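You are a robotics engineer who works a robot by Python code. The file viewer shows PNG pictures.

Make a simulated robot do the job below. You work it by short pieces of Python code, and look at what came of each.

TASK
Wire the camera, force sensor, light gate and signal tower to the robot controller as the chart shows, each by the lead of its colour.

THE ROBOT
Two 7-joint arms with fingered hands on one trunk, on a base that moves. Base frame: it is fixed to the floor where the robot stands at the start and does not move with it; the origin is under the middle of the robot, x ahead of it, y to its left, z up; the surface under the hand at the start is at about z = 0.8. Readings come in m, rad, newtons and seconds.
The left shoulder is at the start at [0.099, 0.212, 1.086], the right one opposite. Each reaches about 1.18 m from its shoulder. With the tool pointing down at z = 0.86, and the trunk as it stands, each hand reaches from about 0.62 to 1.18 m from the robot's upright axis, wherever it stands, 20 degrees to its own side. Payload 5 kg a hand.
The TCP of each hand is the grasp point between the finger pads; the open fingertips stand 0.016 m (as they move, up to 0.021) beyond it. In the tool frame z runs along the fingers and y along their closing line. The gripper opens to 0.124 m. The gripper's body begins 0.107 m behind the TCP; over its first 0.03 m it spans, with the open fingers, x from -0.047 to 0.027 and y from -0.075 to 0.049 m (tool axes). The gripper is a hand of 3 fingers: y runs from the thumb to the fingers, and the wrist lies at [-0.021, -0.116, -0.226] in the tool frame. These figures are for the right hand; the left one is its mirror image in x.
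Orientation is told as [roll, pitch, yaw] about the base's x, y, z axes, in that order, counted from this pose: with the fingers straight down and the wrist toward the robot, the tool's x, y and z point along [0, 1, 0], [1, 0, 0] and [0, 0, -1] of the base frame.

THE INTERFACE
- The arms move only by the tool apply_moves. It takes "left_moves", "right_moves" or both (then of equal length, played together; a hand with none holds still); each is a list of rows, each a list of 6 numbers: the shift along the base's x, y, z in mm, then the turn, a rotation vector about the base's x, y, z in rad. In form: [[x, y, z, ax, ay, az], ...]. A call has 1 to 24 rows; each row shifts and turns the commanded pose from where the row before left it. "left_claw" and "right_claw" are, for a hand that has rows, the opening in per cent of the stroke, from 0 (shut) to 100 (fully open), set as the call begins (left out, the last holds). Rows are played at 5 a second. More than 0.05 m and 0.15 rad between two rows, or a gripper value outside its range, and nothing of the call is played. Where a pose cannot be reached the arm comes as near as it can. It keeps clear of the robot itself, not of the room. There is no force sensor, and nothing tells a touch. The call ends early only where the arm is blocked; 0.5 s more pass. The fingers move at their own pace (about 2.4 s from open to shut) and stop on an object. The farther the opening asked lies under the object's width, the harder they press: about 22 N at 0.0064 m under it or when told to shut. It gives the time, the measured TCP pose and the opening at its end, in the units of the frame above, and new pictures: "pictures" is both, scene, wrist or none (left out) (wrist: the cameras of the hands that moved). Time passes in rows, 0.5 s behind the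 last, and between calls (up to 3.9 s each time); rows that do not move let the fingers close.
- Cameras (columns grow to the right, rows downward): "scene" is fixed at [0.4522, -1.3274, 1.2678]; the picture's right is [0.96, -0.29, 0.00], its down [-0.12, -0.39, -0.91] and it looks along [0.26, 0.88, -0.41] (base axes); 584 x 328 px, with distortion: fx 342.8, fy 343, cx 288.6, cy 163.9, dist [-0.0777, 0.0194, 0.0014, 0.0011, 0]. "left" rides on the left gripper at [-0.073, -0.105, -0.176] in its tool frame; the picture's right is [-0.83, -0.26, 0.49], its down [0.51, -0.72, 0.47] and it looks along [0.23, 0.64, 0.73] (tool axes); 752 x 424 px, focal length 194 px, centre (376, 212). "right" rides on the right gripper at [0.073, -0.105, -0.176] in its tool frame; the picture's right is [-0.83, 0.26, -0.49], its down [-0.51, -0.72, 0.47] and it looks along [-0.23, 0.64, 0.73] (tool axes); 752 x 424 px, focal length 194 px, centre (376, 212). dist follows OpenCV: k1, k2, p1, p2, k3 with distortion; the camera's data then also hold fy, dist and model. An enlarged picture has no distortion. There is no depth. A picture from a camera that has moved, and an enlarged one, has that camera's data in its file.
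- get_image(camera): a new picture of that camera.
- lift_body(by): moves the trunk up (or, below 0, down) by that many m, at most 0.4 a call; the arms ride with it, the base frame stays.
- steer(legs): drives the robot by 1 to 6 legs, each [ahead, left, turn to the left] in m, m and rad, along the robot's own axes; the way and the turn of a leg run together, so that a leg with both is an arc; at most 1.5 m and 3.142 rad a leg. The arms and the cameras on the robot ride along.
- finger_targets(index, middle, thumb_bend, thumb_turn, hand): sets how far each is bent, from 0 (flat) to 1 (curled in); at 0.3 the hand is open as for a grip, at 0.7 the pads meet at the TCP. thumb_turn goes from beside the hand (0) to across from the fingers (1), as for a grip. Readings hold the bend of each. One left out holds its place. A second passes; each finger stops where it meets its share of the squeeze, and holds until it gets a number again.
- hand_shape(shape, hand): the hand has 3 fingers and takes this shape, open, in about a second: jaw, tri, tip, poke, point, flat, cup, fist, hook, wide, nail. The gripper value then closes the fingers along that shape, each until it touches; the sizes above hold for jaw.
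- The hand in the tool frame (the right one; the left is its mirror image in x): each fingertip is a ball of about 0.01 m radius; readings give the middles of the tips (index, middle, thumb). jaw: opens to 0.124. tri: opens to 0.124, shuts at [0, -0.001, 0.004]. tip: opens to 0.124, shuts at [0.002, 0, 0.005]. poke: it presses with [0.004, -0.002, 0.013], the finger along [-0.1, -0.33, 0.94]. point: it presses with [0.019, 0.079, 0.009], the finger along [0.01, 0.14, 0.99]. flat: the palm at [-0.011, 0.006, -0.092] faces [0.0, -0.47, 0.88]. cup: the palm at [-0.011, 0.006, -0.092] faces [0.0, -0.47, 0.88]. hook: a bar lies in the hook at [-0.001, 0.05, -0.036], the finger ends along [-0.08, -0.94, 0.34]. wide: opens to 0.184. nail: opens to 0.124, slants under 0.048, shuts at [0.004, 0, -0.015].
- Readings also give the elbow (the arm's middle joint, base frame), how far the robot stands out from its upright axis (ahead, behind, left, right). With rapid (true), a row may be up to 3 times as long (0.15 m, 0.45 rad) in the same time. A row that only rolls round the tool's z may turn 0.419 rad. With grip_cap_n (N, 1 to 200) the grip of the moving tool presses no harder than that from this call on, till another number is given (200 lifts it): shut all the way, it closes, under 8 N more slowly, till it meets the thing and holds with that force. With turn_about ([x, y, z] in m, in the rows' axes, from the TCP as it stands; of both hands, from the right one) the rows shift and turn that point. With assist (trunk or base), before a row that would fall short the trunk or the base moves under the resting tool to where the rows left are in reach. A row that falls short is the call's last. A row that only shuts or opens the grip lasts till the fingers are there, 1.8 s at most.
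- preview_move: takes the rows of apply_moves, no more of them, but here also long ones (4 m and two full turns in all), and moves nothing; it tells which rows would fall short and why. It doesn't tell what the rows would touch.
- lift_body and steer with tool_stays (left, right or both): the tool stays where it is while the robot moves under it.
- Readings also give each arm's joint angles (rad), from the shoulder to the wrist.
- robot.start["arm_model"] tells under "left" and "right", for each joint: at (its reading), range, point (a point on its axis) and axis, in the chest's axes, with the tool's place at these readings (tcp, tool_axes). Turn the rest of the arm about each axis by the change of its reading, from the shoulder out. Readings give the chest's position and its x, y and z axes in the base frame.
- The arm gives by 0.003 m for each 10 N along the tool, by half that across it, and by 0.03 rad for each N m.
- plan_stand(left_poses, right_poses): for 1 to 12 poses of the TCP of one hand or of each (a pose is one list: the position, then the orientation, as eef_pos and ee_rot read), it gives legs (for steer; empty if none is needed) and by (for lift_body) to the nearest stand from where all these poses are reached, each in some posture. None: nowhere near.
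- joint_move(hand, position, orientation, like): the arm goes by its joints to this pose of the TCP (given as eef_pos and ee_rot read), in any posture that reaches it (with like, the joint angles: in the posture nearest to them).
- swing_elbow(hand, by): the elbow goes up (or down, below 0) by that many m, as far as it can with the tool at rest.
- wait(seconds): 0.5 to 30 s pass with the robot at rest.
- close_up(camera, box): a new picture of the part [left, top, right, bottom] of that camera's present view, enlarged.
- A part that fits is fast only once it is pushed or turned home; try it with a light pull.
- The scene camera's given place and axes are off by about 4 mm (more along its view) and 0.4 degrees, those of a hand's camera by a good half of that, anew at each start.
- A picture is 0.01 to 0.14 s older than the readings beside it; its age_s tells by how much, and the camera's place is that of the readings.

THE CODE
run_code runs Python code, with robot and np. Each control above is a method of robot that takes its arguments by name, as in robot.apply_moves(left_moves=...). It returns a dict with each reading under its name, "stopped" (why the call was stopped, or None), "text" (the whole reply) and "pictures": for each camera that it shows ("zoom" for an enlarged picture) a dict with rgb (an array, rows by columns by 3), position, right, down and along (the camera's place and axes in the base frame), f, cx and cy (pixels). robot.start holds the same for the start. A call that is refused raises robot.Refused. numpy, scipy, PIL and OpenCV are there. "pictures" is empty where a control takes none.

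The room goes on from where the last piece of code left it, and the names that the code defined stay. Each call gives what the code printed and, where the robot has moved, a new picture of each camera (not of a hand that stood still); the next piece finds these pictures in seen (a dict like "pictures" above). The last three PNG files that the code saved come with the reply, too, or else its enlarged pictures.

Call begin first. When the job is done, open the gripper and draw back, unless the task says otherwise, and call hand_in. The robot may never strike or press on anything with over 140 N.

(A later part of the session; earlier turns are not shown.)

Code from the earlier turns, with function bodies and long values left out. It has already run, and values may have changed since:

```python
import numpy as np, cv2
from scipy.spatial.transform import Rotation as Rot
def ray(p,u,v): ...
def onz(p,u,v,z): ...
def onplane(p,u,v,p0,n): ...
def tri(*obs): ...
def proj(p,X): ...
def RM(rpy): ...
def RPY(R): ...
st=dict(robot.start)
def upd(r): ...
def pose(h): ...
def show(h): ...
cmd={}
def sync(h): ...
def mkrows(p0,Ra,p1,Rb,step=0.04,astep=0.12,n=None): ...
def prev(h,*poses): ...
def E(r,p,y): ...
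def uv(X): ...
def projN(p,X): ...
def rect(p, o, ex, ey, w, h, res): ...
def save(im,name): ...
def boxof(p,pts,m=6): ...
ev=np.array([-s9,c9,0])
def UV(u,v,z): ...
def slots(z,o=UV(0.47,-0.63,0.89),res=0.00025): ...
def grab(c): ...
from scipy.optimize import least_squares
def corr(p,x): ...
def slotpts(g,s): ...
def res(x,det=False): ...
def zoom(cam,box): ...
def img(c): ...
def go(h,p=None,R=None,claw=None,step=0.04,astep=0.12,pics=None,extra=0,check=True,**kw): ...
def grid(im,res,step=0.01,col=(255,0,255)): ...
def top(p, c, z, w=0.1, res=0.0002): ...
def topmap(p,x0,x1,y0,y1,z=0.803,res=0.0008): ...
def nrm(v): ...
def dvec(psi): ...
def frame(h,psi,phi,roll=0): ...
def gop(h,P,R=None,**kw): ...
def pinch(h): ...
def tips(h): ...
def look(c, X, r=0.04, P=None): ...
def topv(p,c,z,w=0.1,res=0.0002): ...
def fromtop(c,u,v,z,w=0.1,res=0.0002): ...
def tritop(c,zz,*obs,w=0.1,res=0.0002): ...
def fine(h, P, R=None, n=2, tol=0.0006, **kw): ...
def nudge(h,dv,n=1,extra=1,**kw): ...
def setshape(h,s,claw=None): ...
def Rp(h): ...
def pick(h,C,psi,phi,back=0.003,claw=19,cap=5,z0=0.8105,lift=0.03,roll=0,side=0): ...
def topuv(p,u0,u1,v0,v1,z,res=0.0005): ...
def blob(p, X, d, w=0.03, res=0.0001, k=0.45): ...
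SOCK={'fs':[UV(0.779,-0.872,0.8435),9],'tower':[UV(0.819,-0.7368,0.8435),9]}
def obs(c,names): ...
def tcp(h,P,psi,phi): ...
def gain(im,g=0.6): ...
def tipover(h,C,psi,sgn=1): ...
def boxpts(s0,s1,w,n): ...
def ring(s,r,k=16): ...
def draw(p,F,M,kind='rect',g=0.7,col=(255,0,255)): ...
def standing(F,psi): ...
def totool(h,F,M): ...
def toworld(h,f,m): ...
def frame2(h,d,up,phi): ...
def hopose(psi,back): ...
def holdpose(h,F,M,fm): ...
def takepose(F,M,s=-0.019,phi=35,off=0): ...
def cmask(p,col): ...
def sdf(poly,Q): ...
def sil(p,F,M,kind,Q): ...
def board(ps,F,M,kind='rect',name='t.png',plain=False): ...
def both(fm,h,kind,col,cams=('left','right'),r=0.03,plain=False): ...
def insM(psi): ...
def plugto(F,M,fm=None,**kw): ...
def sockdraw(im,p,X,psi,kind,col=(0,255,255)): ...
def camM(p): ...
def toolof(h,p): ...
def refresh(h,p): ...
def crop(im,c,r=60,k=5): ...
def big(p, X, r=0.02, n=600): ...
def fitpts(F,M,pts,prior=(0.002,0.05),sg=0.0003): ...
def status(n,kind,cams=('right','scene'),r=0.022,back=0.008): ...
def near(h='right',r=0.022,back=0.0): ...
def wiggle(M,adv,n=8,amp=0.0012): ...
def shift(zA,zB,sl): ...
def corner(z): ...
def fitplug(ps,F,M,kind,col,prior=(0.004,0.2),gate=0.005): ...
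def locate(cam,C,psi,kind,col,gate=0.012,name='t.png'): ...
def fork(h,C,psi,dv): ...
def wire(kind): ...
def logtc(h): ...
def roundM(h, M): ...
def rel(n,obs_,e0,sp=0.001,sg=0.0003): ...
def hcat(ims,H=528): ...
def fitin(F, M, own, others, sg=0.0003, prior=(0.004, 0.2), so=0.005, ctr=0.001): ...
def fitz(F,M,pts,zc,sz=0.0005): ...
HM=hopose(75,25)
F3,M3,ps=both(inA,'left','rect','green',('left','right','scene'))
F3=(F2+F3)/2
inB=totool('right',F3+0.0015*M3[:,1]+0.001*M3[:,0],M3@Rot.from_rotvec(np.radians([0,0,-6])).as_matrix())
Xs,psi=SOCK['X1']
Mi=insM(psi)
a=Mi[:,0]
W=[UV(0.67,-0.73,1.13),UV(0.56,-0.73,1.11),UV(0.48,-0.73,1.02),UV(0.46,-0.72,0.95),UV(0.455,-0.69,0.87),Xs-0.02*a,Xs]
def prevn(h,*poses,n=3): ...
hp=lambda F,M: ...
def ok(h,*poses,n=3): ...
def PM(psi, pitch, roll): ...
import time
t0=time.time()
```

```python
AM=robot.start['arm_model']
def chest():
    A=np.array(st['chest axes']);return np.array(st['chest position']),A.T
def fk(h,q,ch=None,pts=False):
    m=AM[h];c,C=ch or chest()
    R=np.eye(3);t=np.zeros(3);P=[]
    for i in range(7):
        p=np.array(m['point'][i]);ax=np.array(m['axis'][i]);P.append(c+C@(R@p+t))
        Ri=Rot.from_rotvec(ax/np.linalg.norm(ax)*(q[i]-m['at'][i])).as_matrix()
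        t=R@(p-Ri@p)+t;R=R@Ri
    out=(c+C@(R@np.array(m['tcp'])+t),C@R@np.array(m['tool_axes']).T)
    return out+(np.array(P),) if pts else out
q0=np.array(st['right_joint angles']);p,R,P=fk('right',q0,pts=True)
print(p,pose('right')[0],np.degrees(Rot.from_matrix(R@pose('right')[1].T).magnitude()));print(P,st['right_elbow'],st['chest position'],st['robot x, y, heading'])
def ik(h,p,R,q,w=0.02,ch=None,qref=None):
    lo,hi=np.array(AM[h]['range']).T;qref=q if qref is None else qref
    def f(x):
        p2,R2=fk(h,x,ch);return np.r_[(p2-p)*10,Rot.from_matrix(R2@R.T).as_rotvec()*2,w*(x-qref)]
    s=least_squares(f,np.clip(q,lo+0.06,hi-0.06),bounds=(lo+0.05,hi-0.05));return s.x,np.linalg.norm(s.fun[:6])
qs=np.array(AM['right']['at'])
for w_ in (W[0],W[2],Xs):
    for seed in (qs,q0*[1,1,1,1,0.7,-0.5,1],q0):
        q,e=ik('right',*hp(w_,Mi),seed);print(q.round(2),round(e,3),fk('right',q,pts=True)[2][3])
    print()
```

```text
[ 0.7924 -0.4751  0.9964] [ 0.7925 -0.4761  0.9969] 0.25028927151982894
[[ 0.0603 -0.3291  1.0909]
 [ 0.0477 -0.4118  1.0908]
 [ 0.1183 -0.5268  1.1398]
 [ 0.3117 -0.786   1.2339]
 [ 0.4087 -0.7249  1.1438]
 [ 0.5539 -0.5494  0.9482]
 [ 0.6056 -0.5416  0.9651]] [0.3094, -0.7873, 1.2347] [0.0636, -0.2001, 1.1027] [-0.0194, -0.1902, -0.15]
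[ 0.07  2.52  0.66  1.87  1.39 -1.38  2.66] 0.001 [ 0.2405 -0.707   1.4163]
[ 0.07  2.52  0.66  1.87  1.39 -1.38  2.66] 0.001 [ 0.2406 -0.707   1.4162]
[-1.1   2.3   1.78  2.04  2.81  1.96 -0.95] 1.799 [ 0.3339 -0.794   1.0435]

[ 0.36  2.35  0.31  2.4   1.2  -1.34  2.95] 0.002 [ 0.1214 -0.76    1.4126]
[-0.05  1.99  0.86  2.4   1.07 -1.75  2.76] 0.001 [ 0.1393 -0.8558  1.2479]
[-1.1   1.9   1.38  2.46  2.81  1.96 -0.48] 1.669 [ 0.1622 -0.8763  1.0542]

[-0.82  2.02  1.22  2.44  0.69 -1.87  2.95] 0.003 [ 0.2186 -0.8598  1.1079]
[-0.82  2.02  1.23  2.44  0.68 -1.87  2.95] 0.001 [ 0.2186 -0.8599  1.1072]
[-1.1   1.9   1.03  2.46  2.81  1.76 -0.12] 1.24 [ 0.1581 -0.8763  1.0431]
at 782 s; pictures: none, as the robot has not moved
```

```python
def Rz(t): return Rot.from_rotvec([0,0,t]).as_matrix()
def chestat(x,y,th,dz=0):
    c,C=chest();bx,by,bt=st['robot x, y, heading'];D=Rz(th-bt)
    return np.array([x,y,dz])+D@(c-np.array([bx,by,0])),D@C
def ikc(h,p,R,seed,ch=None):
    # posture with the most room to the joint ends
    lo,hi=np.array(AM[h]['range']).T
    def f(x):
        p2,R2=fk(h,x,ch);m=np.minimum(x-lo,hi-x)
        return np.r_[(p2-p)*30,Rot.from_matrix(R2@R.T).as_rotvec()*6,0.1*np.maximum(0.7-m,0),0.005*(x-seed)]
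    s=least_squares(f,np.clip(seed,lo+0.02,hi-0.02),bounds=(lo+0.01,hi-0.01));x=s.x
    return x,np.linalg.norm(s.fun[:6]),np.minimum(x-lo,hi-x).min()
seed=np.array([0,2,0.8,2.0,1.0,-1.5,2.6])
for b in [(-0.02,-0.19,-0.15),(-0.14,-0.19,-0.15),(-0.14,-0.19,-0.45),(-0.14,-0.35,-0.15),(-0.2,-0.35,0),(-0.1,-0.1,-0.45),(-0.22,-0.19,-0.15),(-0.15,-0.5,0.15)]:
    ch=chestat(*b);print(b)
    for nm,pz in [('X1',hp(Xs,Mi)),('X4',hp(SOCK['X4'][0],Mi)),('LG',hp((0.632,-0.927,0.8445),insM(25))),('W0',hp(W[0],Mi))]:
        q,e,m=ikc('right',*pz,seed,ch);print('   ',nm,q.round(2),round(e,3),round(m,2))
```

```text
(-0.02, -0.19, -0.15)
    X1 [-0.72  2.04  1.11  2.44  0.71 -1.83  2.99] 0.003 0.01
    X4 [-0.5   1.77  0.9   2.25  0.62 -1.51  2.67] 0.001 0.26
    LG [-0.17  1.54  0.66  1.91  0.71 -0.96  2.01] 0.0 0.61
    W0 [-0.19  2.34  1.05  1.87  1.2  -1.65  2.58] 0.001 0.22
(-0.14, -0.19, -0.15)
    X1 [-0.69  2.21  1.1   2.15  0.77 -1.69  2.94] 0.002 0.07
    X4 [-0.61  2.01  1.    1.97  0.71 -1.42  2.68] 0.001 0.32
    LG [-0.44  1.87  0.78  1.65  0.79 -0.82  2.18] 0.0 0.7
    W0 [-0.4   2.49  1.2   1.51  1.12 -1.61  2.44] 0.001 0.07
(-0.14, -0.19, -0.45)
    X1 [-1.07  2.56  1.56  1.98  0.6  -1.81  2.67] 0.065 0.01
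    X4 [-0.78  2.43  1.2   1.8   0.74 -1.4   2.64] 0.001 0.14
    LG [-0.66  2.32  0.97  1.49  0.86 -0.76  2.22] 0.0 0.25
    W0 [-0.68  2.56  1.57  1.65  0.89 -1.32  2.37] 2.88 0.01
(-0.14, -0.35, -0.15)
    X1 [-0.98  2.46  1.44  2.14  0.78 -2.    2.99] 0.241 0.01
    X4 [-0.7   2.24  1.11  2.09  0.78 -1.67  2.91] 0.002 0.09
    LG [-0.53  1.95  0.91  1.92  0.68 -1.1   2.44] 0.0 0.56
    W0 [-0.63  2.56  1.57  1.66  0.95 -1.79  2.53] 1.106 0.01
(-0.2, -0.35, 0)
    X1 [-0.95  2.33  1.41  2.07  0.78 -1.97  2.99] 0.004 0.01
    X4 [-0.64  2.12  1.04  2.01  0.78 -1.62  2.88] 0.002 0.13
    LG [-0.48  1.83  0.86  1.84  0.69 -1.09  2.38] 0.0 0.62
    W0 [-0.64  2.56  1.55  1.43  0.91 -1.89  2.44] 0.031 0.01
(-0.1, -0.1, -0.45)
    X1 [-0.77  2.41  1.2   2.03  0.73 -1.56  2.78] 0.002 0.16
    X4 [-0.73  2.28  1.13  1.8   0.72 -1.27  2.56] 0.001 0.29
    LG [-0.63  2.24  0.91  1.39  0.97 -0.62  2.05] 0.0 0.32
    W0 [-0.66  2.56  1.57  1.55  0.91 -1.45  2.28] 1.37 0.01
(-0.22, -0.19, -0.15)
    X1 [-0.73  2.32  1.14  1.94  0.8  -1.62  2.86] 0.002 0.14
    X4 [-0.68  2.15  1.06  1.76  0.76 -1.36  2.64] 0.001 0.36
    LG [-0.54  2.06  0.81  1.44  0.89 -0.74  2.19] 0.0 0.51
    W0 [-0.67  2.56  1.57  1.29  0.86 -1.64  2.25] 0.406 0.01
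(-0.15, -0.5, 0.15)
    X1 [-1.    2.3   1.51  2.2   0.87 -2.    2.99] 1.621 0.01
    X4 [-0.99  2.06  1.45  2.22  0.75 -2.    2.99] 0.135 0.01
    LG [-0.47  1.65  0.9   2.18  0.6  -1.42  2.53] 0.001 0.33
    W0 [-0.46  2.56  1.32  1.59  1.16 -1.98  2.75] 0.003 0.01
at 782 s; pictures: none, as the robot has not moved
```

```python
print(st['stands out'],st['trunk travel left (down, up)'])
for b in [(-0.04,-0.05,-0.15),(-0.1,0.0,-0.15),(-0.1,0.0,-0.35),(-0.05,0.05,-0.35),(-0.1,0.1,-0.35),(-0.1,-0.05,0.0),(-0.1,-0.05,-0.15,0.08),(-0.1,-0.05,-0.15,-0.08)]:
    ch=chestat(*b);print(b)
    for nm,pz in [('X1',hp(Xs,Mi)),('X4',hp(SOCK['X4'][0],Mi)),('LG',hp((0.632,-0.927,0.8445),insM(25))),('W0',hp(W[0],Mi))]:
        q,e,m=ikc('right',*pz,seed,ch);print('   ',nm,q.round(2),round(e,3),round(m,2))
```

```text
[0.868, 0.296, 0.657, 0.639] [-0.275, 0.288]
(-0.04, -0.05, -0.15)
    X1 [-0.51  1.8   0.91  2.28  0.62 -1.55  2.71] 0.001 0.23
    X4 [-0.46  1.65  0.9   2.    0.63 -1.27  2.41] 0.0 0.51
    LG [-0.18  1.64  0.6   1.53  0.95 -0.68  1.77] 0.0 0.92
    W0 [-0.2   2.2   1.01  1.71  1.11 -1.51  2.35] 0.001 0.37
(-0.1, 0.0, -0.15)
    X1 [-0.52  1.85  0.92  2.09  0.66 -1.42  2.64] 0.001 0.36
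    X4 [-0.47  1.78  0.87  1.78  0.7  -1.13  2.39] 0.0 0.61
    LG [-0.39  1.86  0.64  1.25  1.2  -0.5   1.69] 0.0 0.71
    W0 [-0.37  2.24  1.17  1.48  1.05 -1.46  2.2 ] 0.001 0.33
(-0.1, 0.0, -0.35)
    X1 [-0.68  2.15  1.08  1.99  0.69 -1.4   2.66] 0.001 0.34
    X4 [-0.61  2.1   0.97  1.69  0.75 -1.08  2.45] 0.001 0.47
    LG [-0.61  2.16  0.8   1.15  1.28 -0.46  1.71] 0.0 0.41
    W0 [-0.5   2.51  1.3   1.34  1.06 -1.42  2.18] 0.001 0.06
(-0.05, 0.05, -0.35)
    X1 [-0.61  2.    1.    2.04  0.66 -1.33  2.6 ] 0.001 0.4
    X4 [-0.54  1.99  0.88  1.7   0.75 -1.01  2.39] 0.0 0.57
    LG [-0.58  2.1   0.74  1.11  1.46 -0.4   1.5 ] 0.0 0.47
    W0 [-0.48  2.38  1.3   1.44  1.05 -1.41  2.15] 0.001 0.19
(-0.1, 0.1, -0.35)
    X1 [-0.63  2.07  1.01  1.85  0.71 -1.21  2.53] 0.001 0.47
    X4 [-0.57  2.11  0.86  1.47  0.85 -0.88  2.32] 0.0 0.45
    LG [-0.75  2.29  0.77  0.7   2.1  -0.4   0.94] 0.001 0.28
    W0 [-0.55  2.46  1.34  1.18  1.05 -1.32  2.01] 0.001 0.1
(-0.1, -0.05, 0.0)
    X1 [-0.47  1.66  0.89  2.21  0.61 -1.55  2.64] 0.001 0.3
    X4 [-0.02  1.51  0.53  1.92  0.6  -1.3   2.31] 0.0 0.59
    LG [-0.16  1.5   0.69  1.44  0.95 -0.75  1.64] 0.0 0.99
    W0 [-0.1   2.12  0.86  1.62  1.1  -1.48  2.31] 0.001 0.44
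(-0.1, -0.05, -0.15, 0.08)
    X1 [-0.69  1.96  0.9   2.1   0.56 -1.44  2.85] 0.002 0.15
    X4 [-0.58  1.86  0.8   1.83  0.59 -1.13  2.63] 0.001 0.37
    LG [-0.46  1.89  0.56  1.36  0.86 -0.45  2.12] 0.0 0.68
    W0 [-0.47  2.24  1.17  1.61  0.98 -1.48  2.37] 0.001 0.33
(-0.1, -0.05, -0.15, -0.08)
    X1 [-0.46  1.89  1.04  2.16  0.78 -1.58  2.61] 0.001 0.35
    X4 [-0.44  1.78  1.02  1.88  0.77 -1.32  2.32] 0.0 0.63
    LG [-0.2   1.8   0.67  1.41  1.12 -0.72  1.7 ] 0.0 0.77
    W0 [-0.24  2.34  1.11  1.44  1.17 -1.52  2.2 ] 0.001 0.23
at 782 s; pictures: none, as the robot has not moved
```

```python
def jpath(h,q0,q1,X0,X1,fm,n=12):
    # wrist joints run straight; the arm keeps the held point on the line X0..X1
    out=[];lo,hi=np.array(AM[h]['range']).T
    for t in np.linspace(0,1,n+1)[1:]:
        qr=q0+(q1-q0)*t;X=X0+(X1-X0)*t
        def f(x):
            p,R=fk(h,np.r_[x,qr[4:]]);return np.r_[(p+R@fm[0]-X)*30,0.1*(x-qr[:4])]
        x=least_squares(f,np.clip(qr[:4],lo[:4]+0.06,hi[:4]-0.06),bounds=(lo[:4]+0.05,hi[:4]-0.05)).x
        q=np.r_[x,qr[4:]];out.append((q,)+fk(h,q,pts=True))
    return out
def rows_of(h,poses):
    p0,Ra=cmd[h];rows=[]
    for p,R in poses:
        rows+=mkrows(p0,Ra,p,R,0.04,0.14);p0,Ra=np.array(p),R
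    return rows
X0=toworld('right',*inB)[0];X1_=UV(0.67,-0.70,1.09)
q1,e,m=ikc('right',*hp(X1_,PM(25,0,0)),seed);print(q1.round(2),e,m)
J=jpath('right',q0,q1,X0,X1_,inB,n=12)
for q,p,R,P in J: print(q.round(2),uv(p+R@inB[0]).round(3),'axis',(R@inB[1])[:,0].round(2),'wrist',uv(P[5]).round(2))
rows=rows_of('right',[(p,R) for q,p,R,P in J]);print(len(rows))
print(robot.preview_move(right_moves=rows[:24])['text'])
```

```text
[-0.31  2.21  1.16  1.98  1.07 -1.5   2.4 ] 0.000776150424380312 0.3553131417051496
[-0.41  2.25  0.58  2.    2.27  1.    0.09] [ 0.718 -0.583  1.006] axis [0.07 0.99 0.1 ] wrist [ 0.46 -0.67  0.97]
[-0.39  2.18  0.61  1.96  2.16  0.77  0.3 ] [ 0.713 -0.594  1.013] axis [-0.02  0.98  0.18] wrist [ 0.47 -0.71  0.99]
[-0.37  2.13  0.66  1.92  2.05  0.54  0.51] [ 0.709 -0.604  1.021] axis [-0.07  0.97  0.25] wrist [ 0.47 -0.74  1.02]
[-0.35  2.09  0.71  1.88  1.95  0.32  0.72] [ 0.705 -0.615  1.029] axis [-0.08  0.95  0.29] wrist [ 0.47 -0.76  1.05]
[-0.32  2.06  0.77  1.86  1.84  0.09  0.93] [ 0.7   -0.626  1.036] axis [-0.03  0.95  0.32] wrist [ 0.48 -0.77  1.09]
[-0.3   2.04  0.83  1.85  1.73 -0.14  1.14] [ 0.696 -0.636  1.044] axis [0.06 0.94 0.32] wrist [ 0.48 -0.77  1.13]
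[-0.28  2.04  0.89  1.85  1.62 -0.37  1.35] [ 0.692 -0.647  1.052] axis [0.19 0.94 0.29] wrist [ 0.48 -0.77  1.17]
[-0.26  2.04  0.95  1.86  1.51 -0.59  1.56] [ 0.687 -0.658  1.059] axis [0.34 0.91 0.23] wrist [ 0.48 -0.75  1.2 ]
[-0.25  2.07  1.01  1.89  1.4  -0.82  1.77] [ 0.683 -0.668  1.067] axis [0.5  0.86 0.14] wrist [ 0.48 -0.72  1.24]
[-0.25  2.1   1.07  1.92  1.29 -1.05  1.98] [ 0.679 -0.679  1.075] axis [0.66 0.75 0.06] wrist [ 0.48 -0.68  1.26]
[-0.27  2.15  1.12  1.95  1.18 -1.28  2.19] [ 0.674 -0.689  1.082] axis [0.8  0.61 0.01] wrist [ 0.48 -0.64  1.27]
[-0.31  2.21  1.16  1.98  1.07 -1.5   2.4 ] [ 0.67 -0.7   1.09] axis [0.91 0.42 0.  ] wrist [ 0.49 -0.6   1.26]
24
every row is in reach
right fingertips at the last pose, as now bent (base frame): [[0.756, -0.606, 1.093], [0.696, -0.6, 1.146], [0.747, -0.578, 1.093]]
at 782 s; pictures: scene
```

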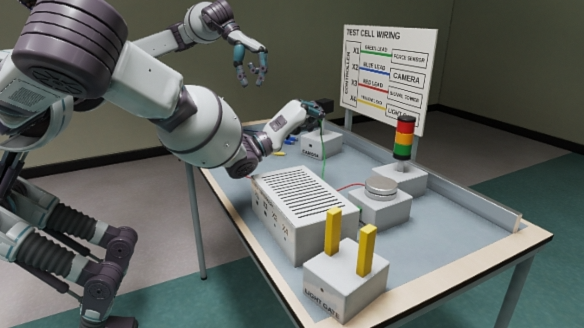

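```python
cams_=[uv(p+R@np.array([0.073,-0.105,-0.176])) for q,p,R,P in J]
print(uv(pose('right')[0]+pose('right')[1]@np.array([0.073,-0.105,-0.176])).round(3));print(np.round(cams_,3))
def runrows(h,poses,**kw):
    rows=rows_of(h,poses)
    while rows:
        r=upd(robot.apply_moves(**{h+'_moves':rows[:24]},**kw));rows=rows[24:]
        if r.get('stopped'): sync(h);raise RuntimeError(r['text'])
    cmd[h]=poses[-1];print('err mm',((pose(h)[0]-cmd[h][0])*1000).round(1),np.round(st[h+'_joint angles'],2))
if all(c[2]>0.94 or c[1]>-0.62 or c[0]<0.46 for c in cams_):
    runrows('right',[(p,R) for q,p,R,P in J])
    print(st['right_gripper_width'])
    save(img('left')['rgb'],'l.png')
```

```text
[ 0.499 -0.537  0.984]
[[ 0.491 -0.577  1.011]
 [ 0.489 -0.614  1.041]
 [ 0.493 -0.646  1.074]
 [ 0.5   -0.671  1.109]
 [ 0.511 -0.686  1.145]
 [ 0.524 -0.693  1.18 ]
 [ 0.538 -0.691  1.212]
 [ 0.552 -0.681  1.239]
 [ 0.565 -0.665  1.26 ]
 [ 0.576 -0.645  1.274]
 [ 0.586 -0.621  1.28 ]
 [ 0.595 -0.598  1.278]]
err mm [-0.5  1.5  0.9] [ 0.04  2.39  0.7   1.98  1.23 -1.22  2.54]
0.0108
at 788 s; pictures: scene, right, l.png
```

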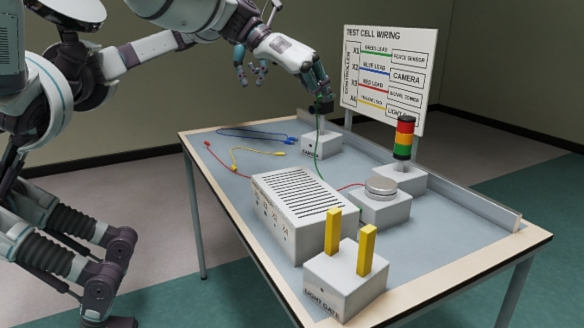

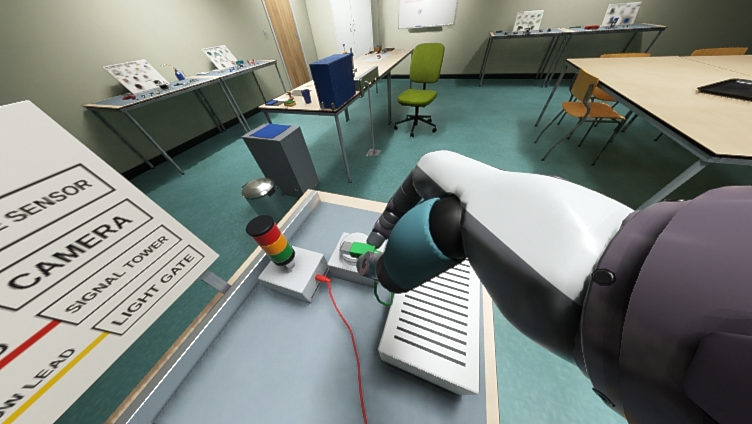

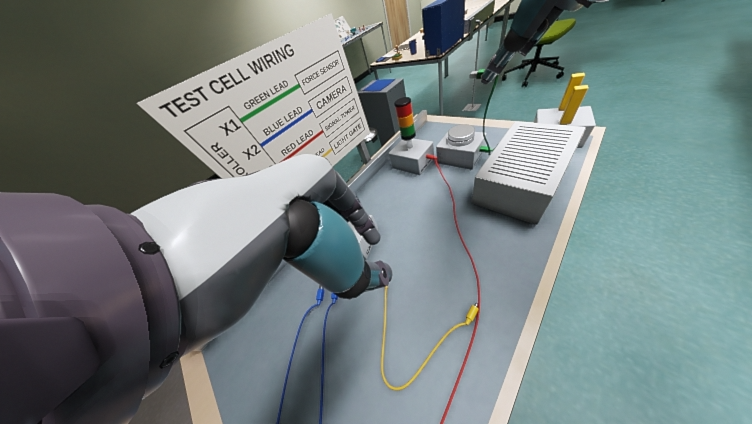

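```python
def baseto(x,y,th,stay=None):
    bx,by,bt=st['robot x, y, heading'];d=Rz(-bt)@np.array([x-bx,y-by,0]);dt=th-bt
    # an arc: undo its bend
    d=Rz(-dt/2)@d*(1 if abs(dt)<1e-3 else (dt/2)/np.sin(dt/2))
    r=upd(robot.steer(legs=[[float(d[0]),float(d[1]),float(dt)]],**({'tool_stays':stay} if stay else {})))
    sync('left');sync('right');print(r.get('stopped'),st['robot x, y, heading']);return r
p_=pose('right')[0]
baseto(-0.07,-0.03,-0.12,'right');print(pose('right')[0]-p_,np.round(st['right_joint angles'],2),st['right_gripper_width'])
Fw,Mw=toworld('right',*inB)
zr=look('right',Fw-0.01*Mw[:,0],0.03);zl=look('left',UV(0.65,-0.78,0.88),0.10)
save(np.hstack([draw(zr,Fw,Mw,'rect'),zl['rgb']]),'t.png')
```

```text
None [-0.0701, -0.0308, -0.118]
[-0.0011 -0.0028 -0.001 ] [ 0.02  2.22  0.6   1.73  1.2  -1.07  2.23] 0.0115
at 792 s; pictures: scene, right, left, t.png
```

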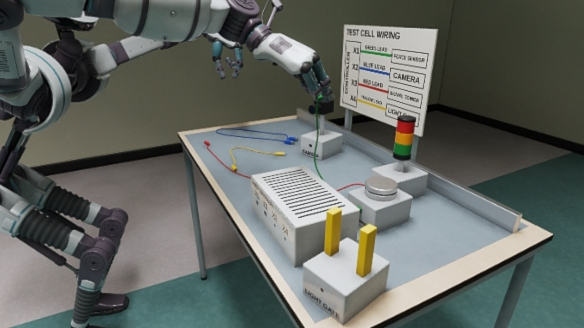

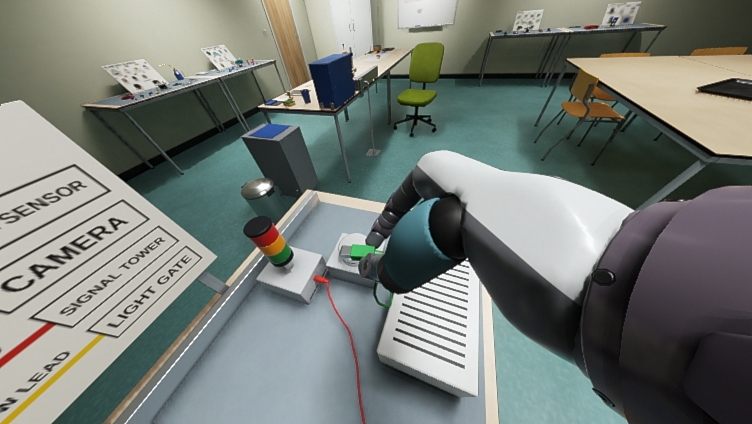

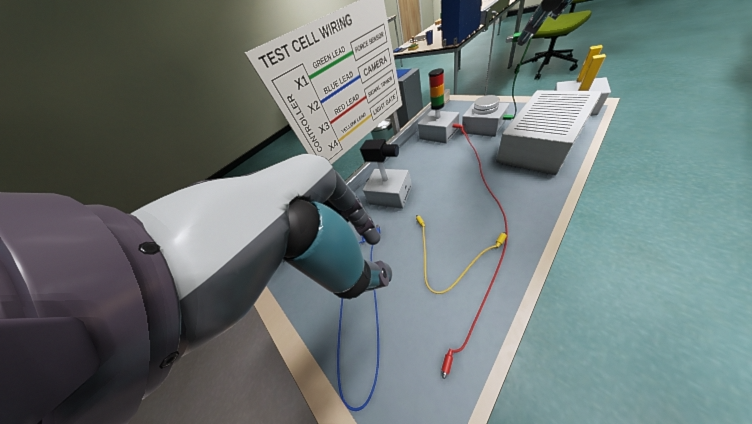

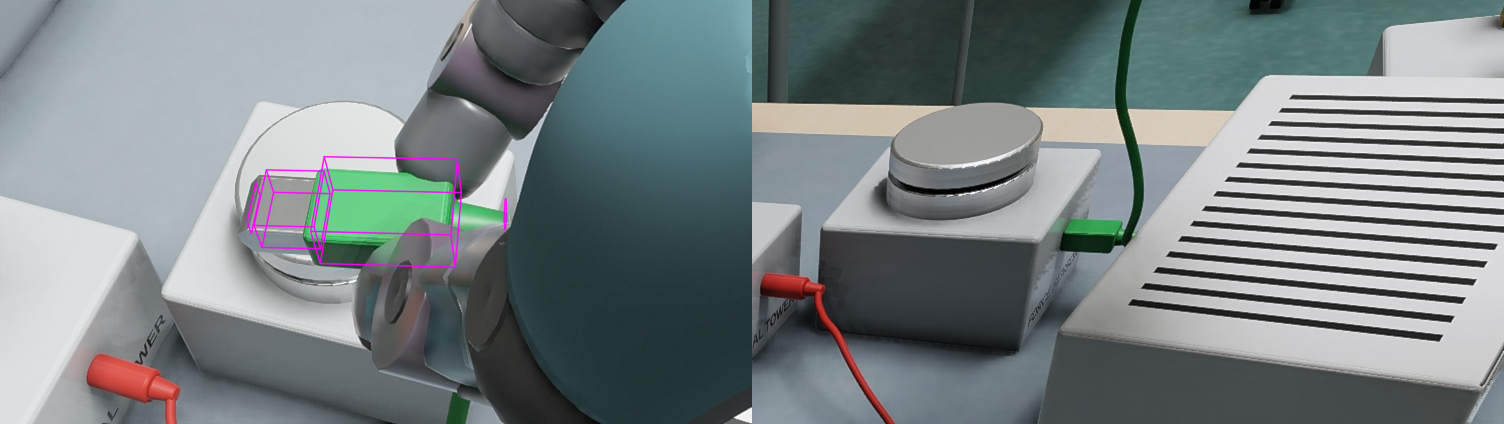

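```python
gop('left',(0.62,-0.22,1.02),frame('left',-130,25))
plugto(UV(0.66,-0.75,1.15),Mi,step=0.015,astep=0.06,extra=1)
zl=look('left',UV(0.65,-0.78,0.96),0.2);zs=look('scene',UV(0.65,-0.78,0.96),0.2)
save(hcat([zl['rgb'],zs['rgb']]),'t.png');print(np.round(st['right_joint angles'],2))
```

```text
track err mm [-0.9  0.9 -3.1] deg [0.1 0.  0. ]
[ 0.04  2.32  0.61  1.59  1.3  -1.27  2.32]
at 797 s; pictures: scene, right, left, t.png
```

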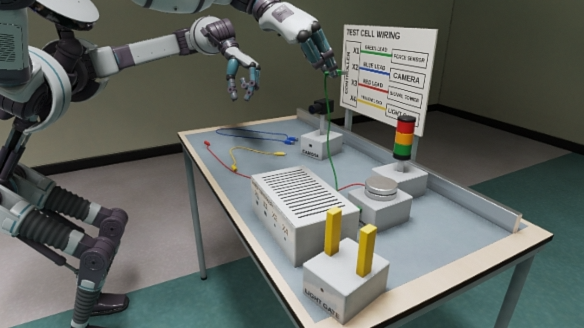

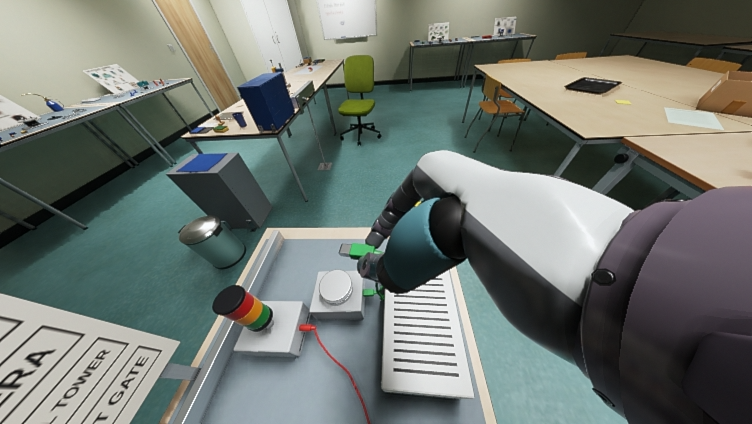

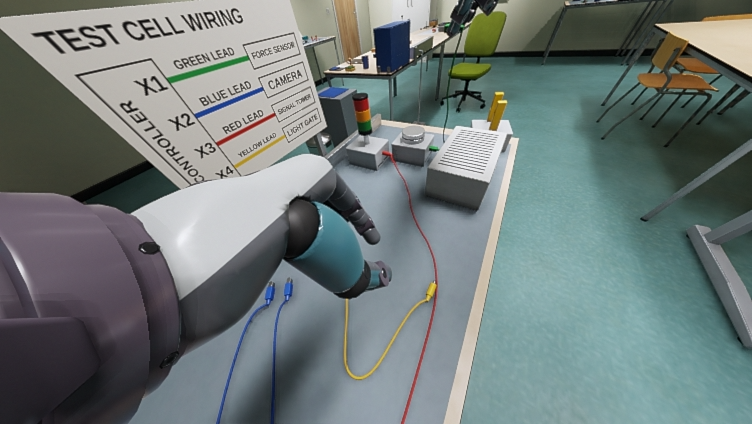

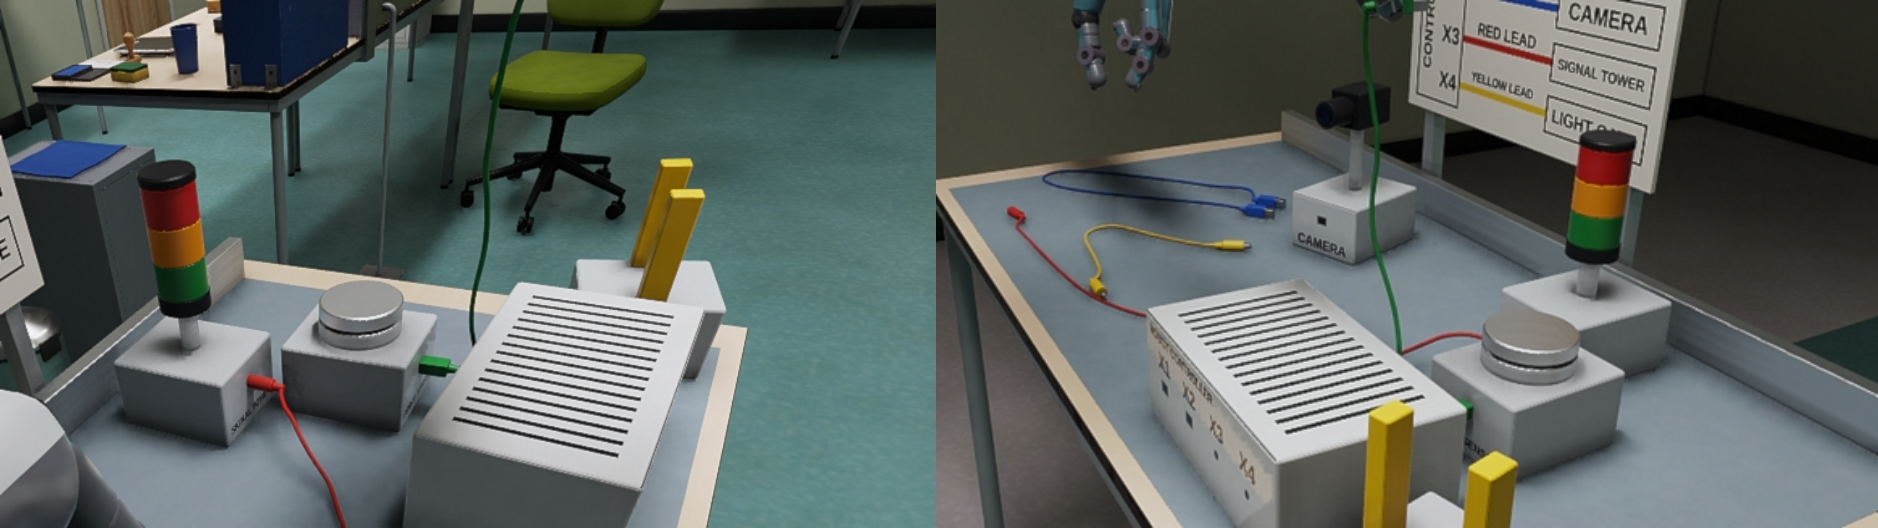

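```python
zr=look('right',UV(0.65,-0.80,0.85),0.07)
plugto(UV(0.69,-0.76,1.165),Mi,step=0.01,astep=0.06,extra=1)
zr2=look('right',UV(0.65,-0.80,0.85),0.07)
zl=look('left',UV(0.65,-0.78,0.96),0.2);zs=look('scene',UV(0.65,-0.78,0.99),0.2)
save(np.vstack([np.hstack([gain(zr['rgb']),gain(zr2['rgb'])]),hcat([zl['rgb'],cv2.resize(zs['rgb'],(752,424))],424)]),'t.png')
```

```text
at 798 s; pictures: scene, right, t.png
```

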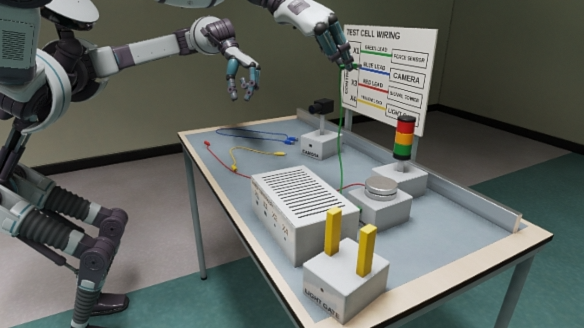

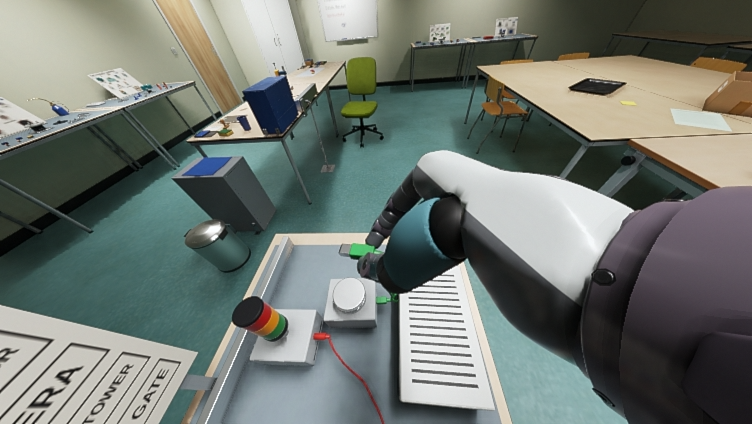

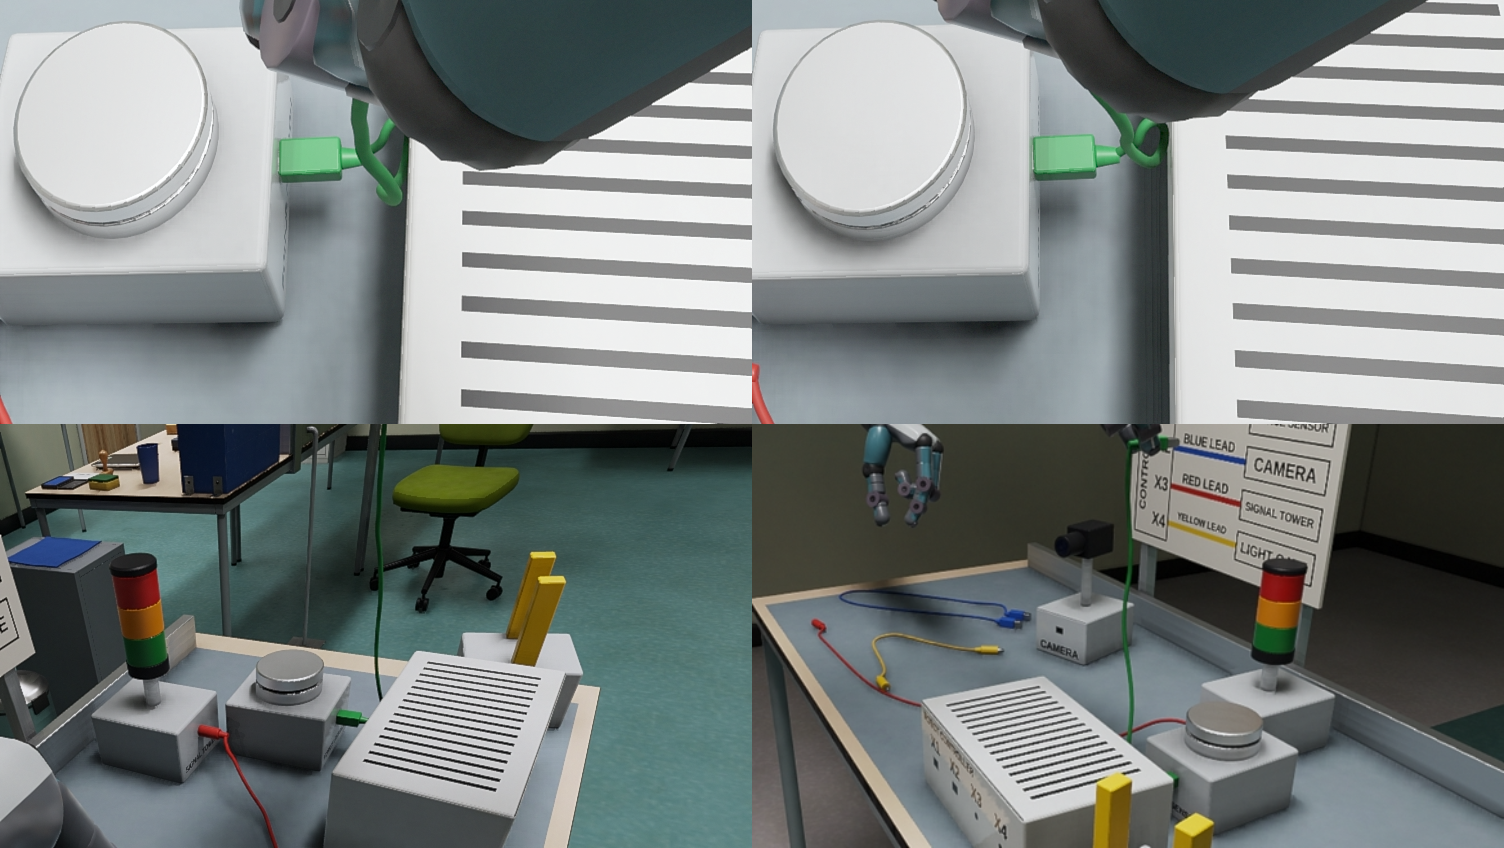

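```python
ims=[]
for i in range(2):
    nudge('right',(0,0,0.009),n=2,extra=1)
    zr2=look('right',UV(0.65,-0.80,0.85),0.05);zl=look('left',UV(0.65,-0.81,0.89),0.07)
    Fw,Mw=toworld('right',*inB);zp=look('right',Fw-0.01*Mw[:,0],0.03)
    ims.append(hcat([gain(zr2['rgb']),zl['rgb'],draw(zp,Fw,Mw,'rect')],350))
save(np.vstack(ims),'t.png')
```

```text
at 800 s; pictures: scene, right, t.png
```

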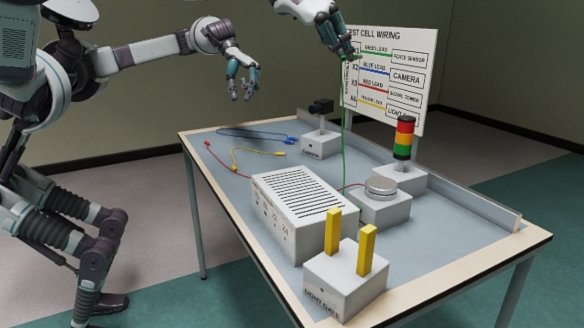

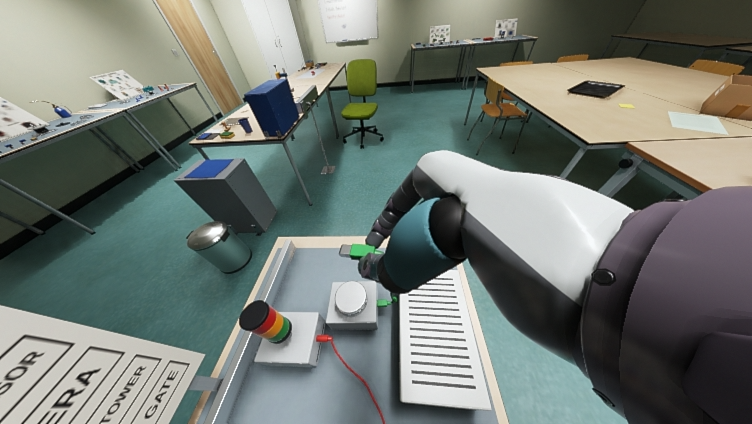

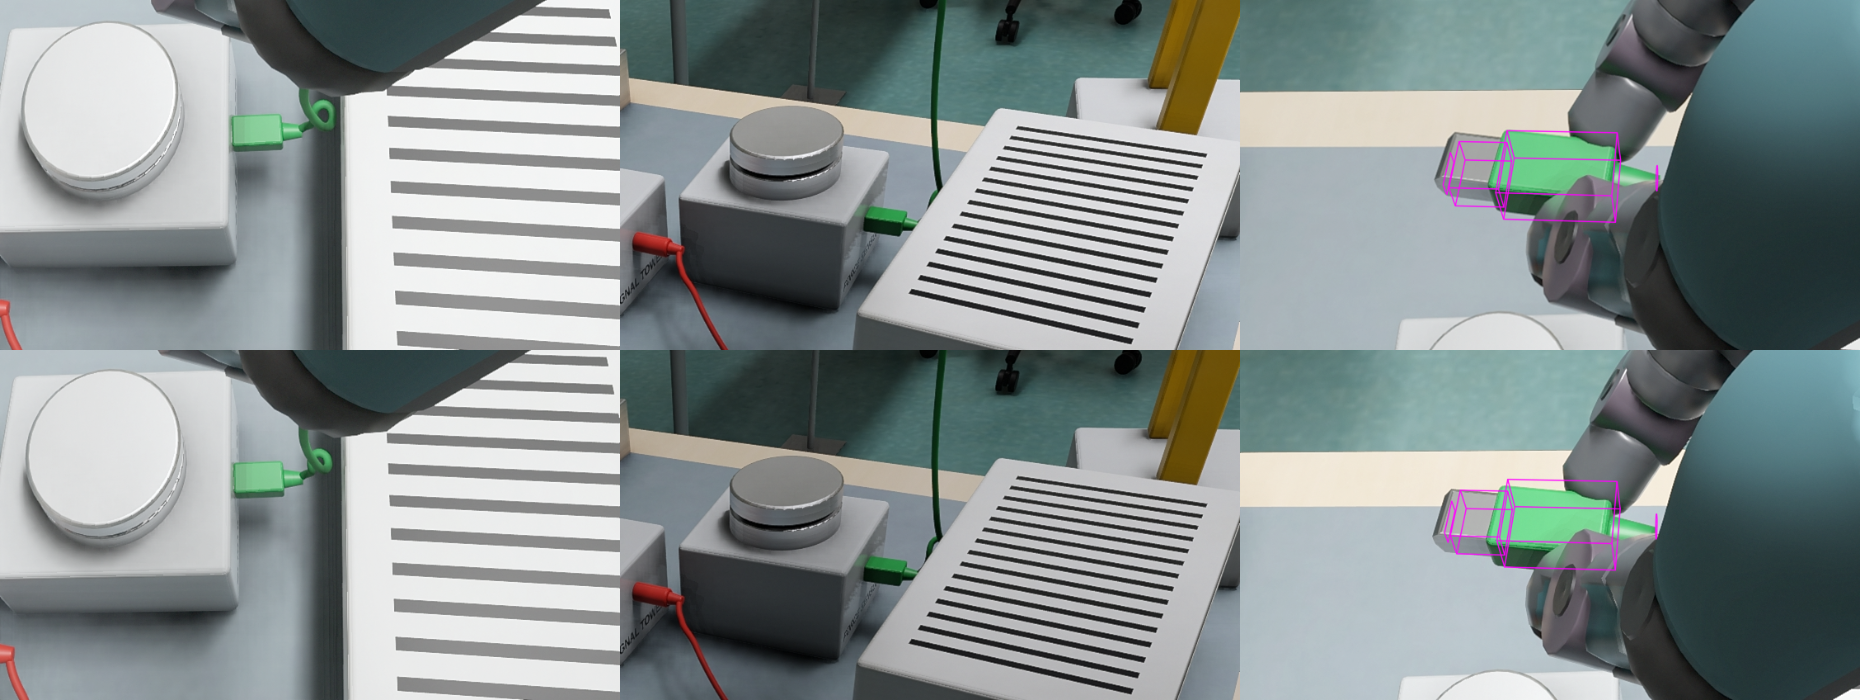

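```python
sync('right')
Wp=[(UV(0.63,-0.76,1.15),PM(20,0,0)),(UV(0.545,-0.74,1.11),PM(40,0,0)),(UV(0.475,-0.71,1.04),PM(58,0,0)),(UV(0.45,-0.68,0.97),PM(58,0,0))]
W2=[(UV(0.45,-0.67,0.91),PM(58,0,0)),(UV(0.455,-0.67,0.86),PM(58,0,0)),(Xs-0.025*a,Mi)]
o,t=ok('right',*[hp(*w) for w in Wp+W2]);print(t)
if o:
    for w in Wp: plugto(*w,step=0.015,astep=0.06,check=False)
    nudge('right',(0,0,0))
    zl=look('left',UV(0.55,-0.74,0.92),0.14);zs=look('scene',UV(0.55,-0.74,0.92),0.14)
    Fw,Mw=toworld('right',*inB);zp=look('right',Fw-0.01*Mw[:,0],0.03)
    save(np.vstack([hcat([zl['rgb'],cv2.resize(zs['rgb'],(752,424))],424),np.hstack([draw(zp,Fw,Mw,'rect')]*2)]),'t.png')
```

```text
every row is in reach
at 809 s; pictures: scene, right, t.png
```

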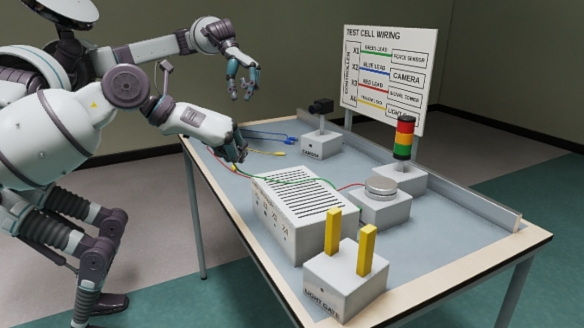

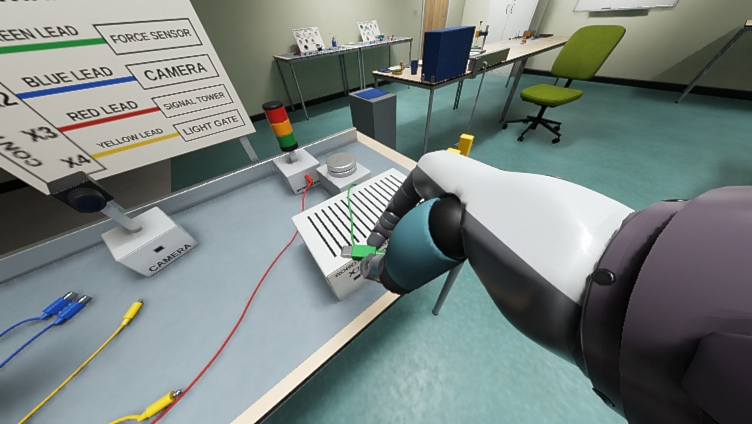

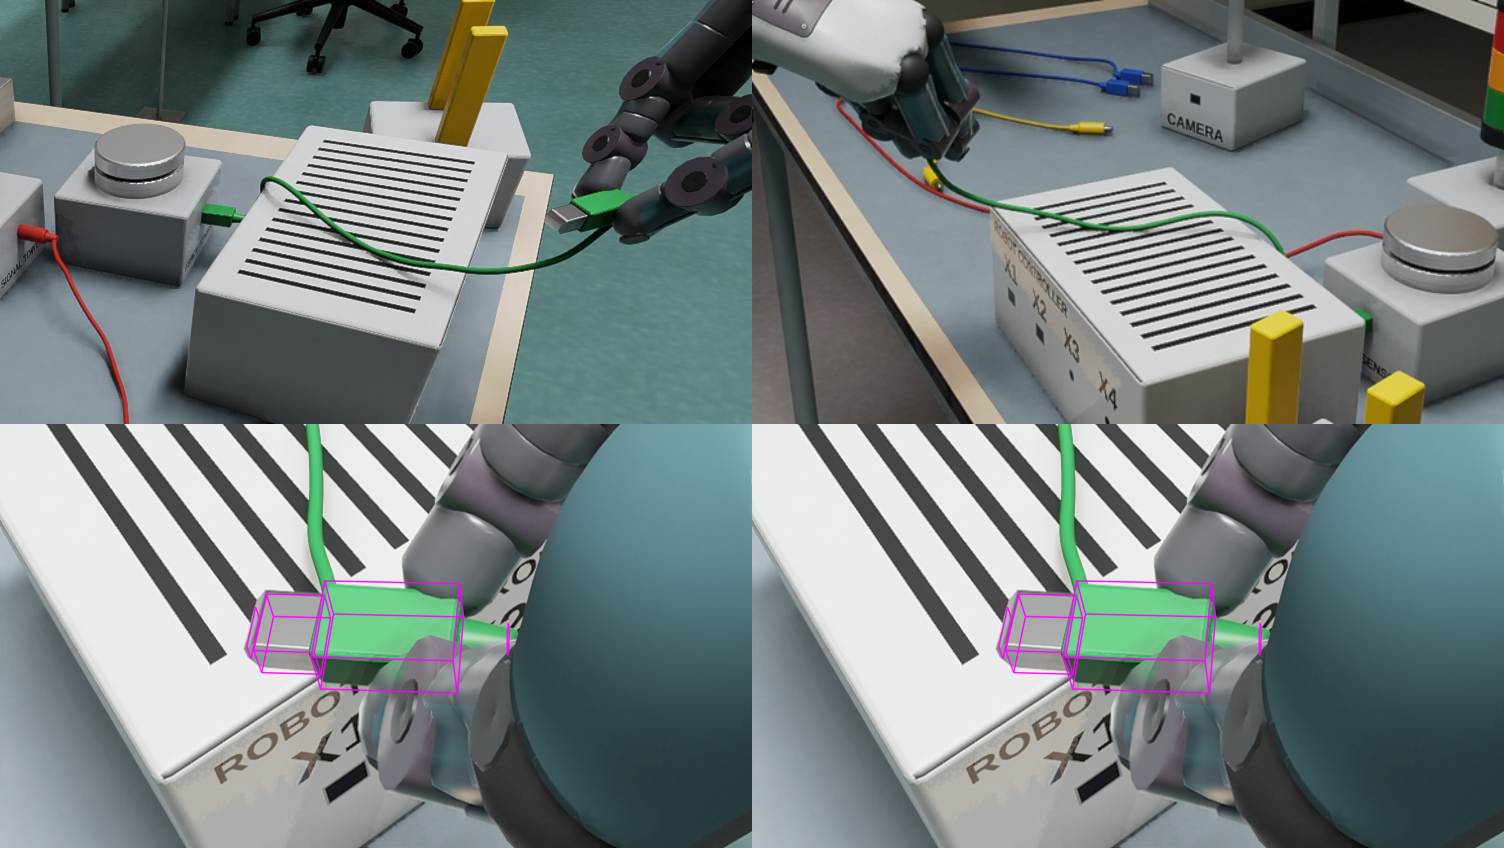

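```python
for w in W2[:2]: plugto(*w,step=0.01,astep=0.06,check=False)
nudge('right',(0,0,0))
zl=look('left',UV(0.50,-0.72,0.89),0.11);zs=look('scene',UV(0.50,-0.72,0.89),0.11)
Fw,Mw=toworld('right',*inB);zp=look('right',Fw-0.01*Mw[:,0],0.03);zq=look('left',Fw-0.01*Mw[:,0],0.03)
save(np.vstack([hcat([zl['rgb'],cv2.resize(zs['rgb'],(752,424))],424),np.hstack([draw(zp,Fw,Mw,'rect'),draw(zq,Fw,Mw,'rect')])]),'t.png')
```

```text
at 813 s; pictures: scene, right, t.png
```

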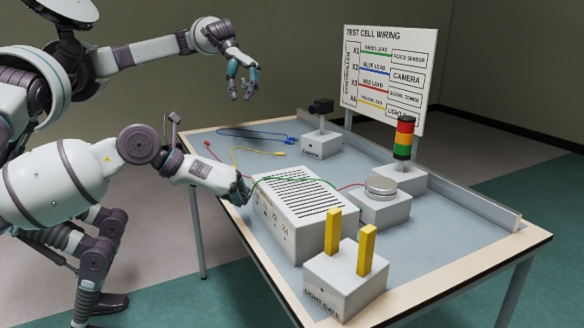

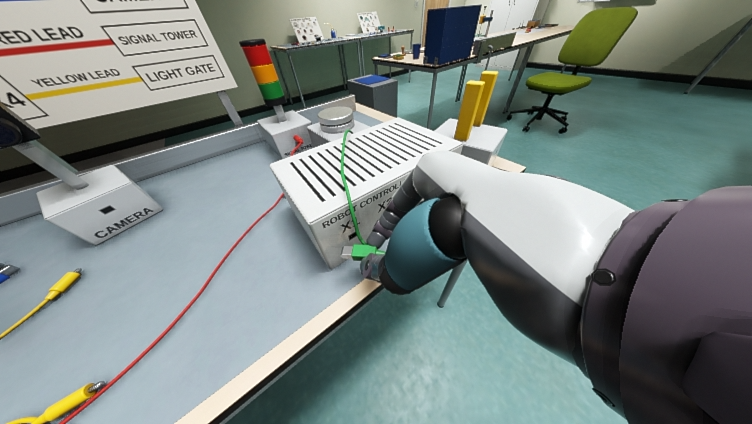

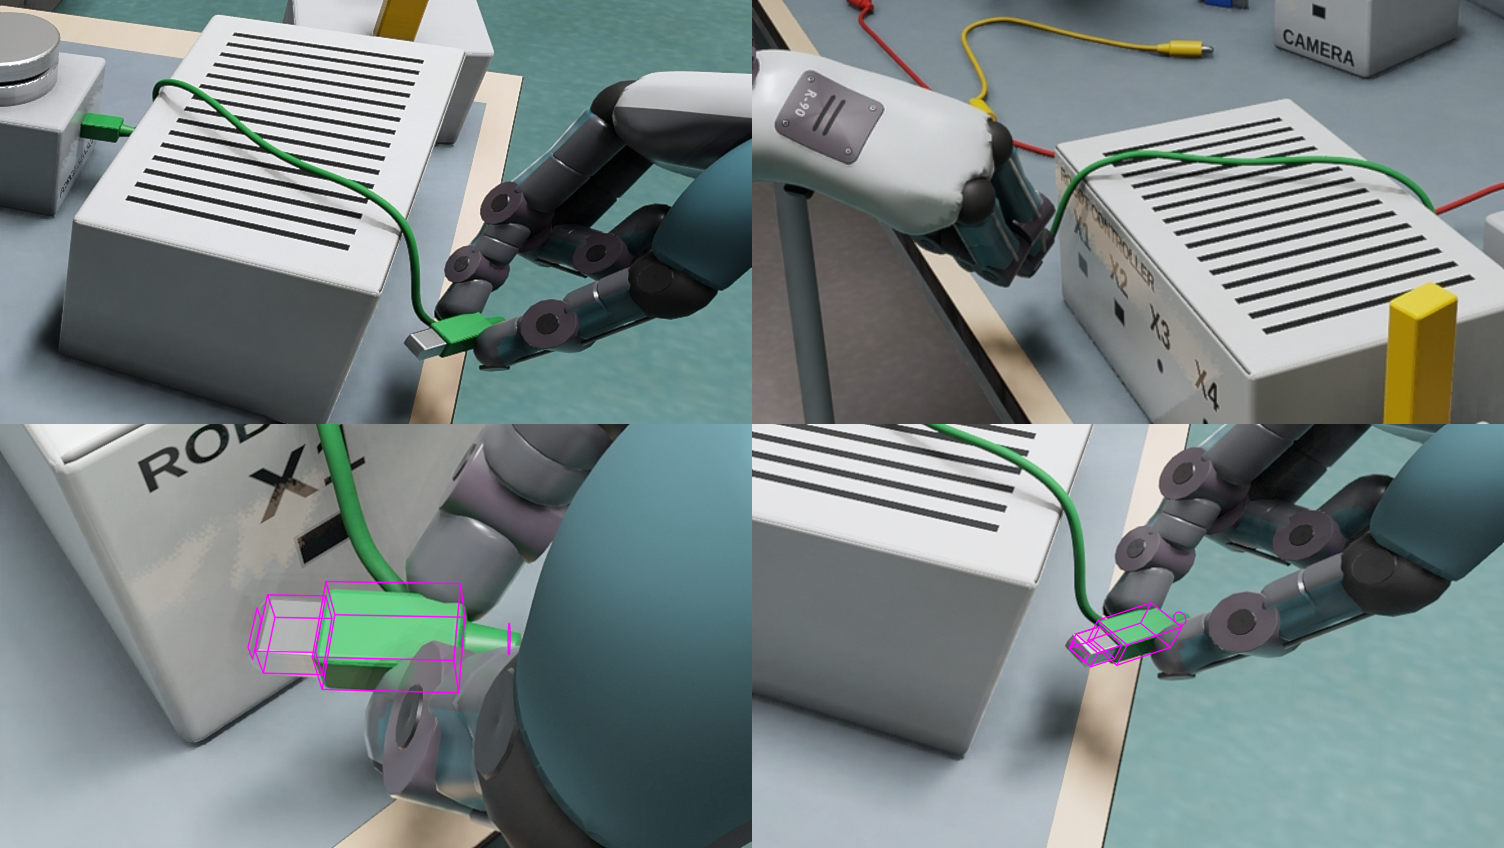

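```python
plugto(Xs-0.027*a+0.004*ev+(0,0,0.004),PM(30,0,0),step=0.01,astep=0.05,check=False)
plugto(Xs-0.022*a,Mi,step=0.01,astep=0.05,check=False,extra=2)
zl=look('left',UV(0.50,-0.72,0.89),0.11);zs=look('scene',UV(0.50,-0.72,0.89),0.11)
save(hcat([zl['rgb'],zs['rgb']],424),'a.png')
ps,bp,e=status('X1','rect',('right','scene','left'))
```

```text
tip-socket mm (along,right,down) [-7.7 -2.2 -2.7] turn deg [-0.3 -0.1  0.3] w 0.0119
at 818 s; pictures: scene, right, a.png, t.png
```

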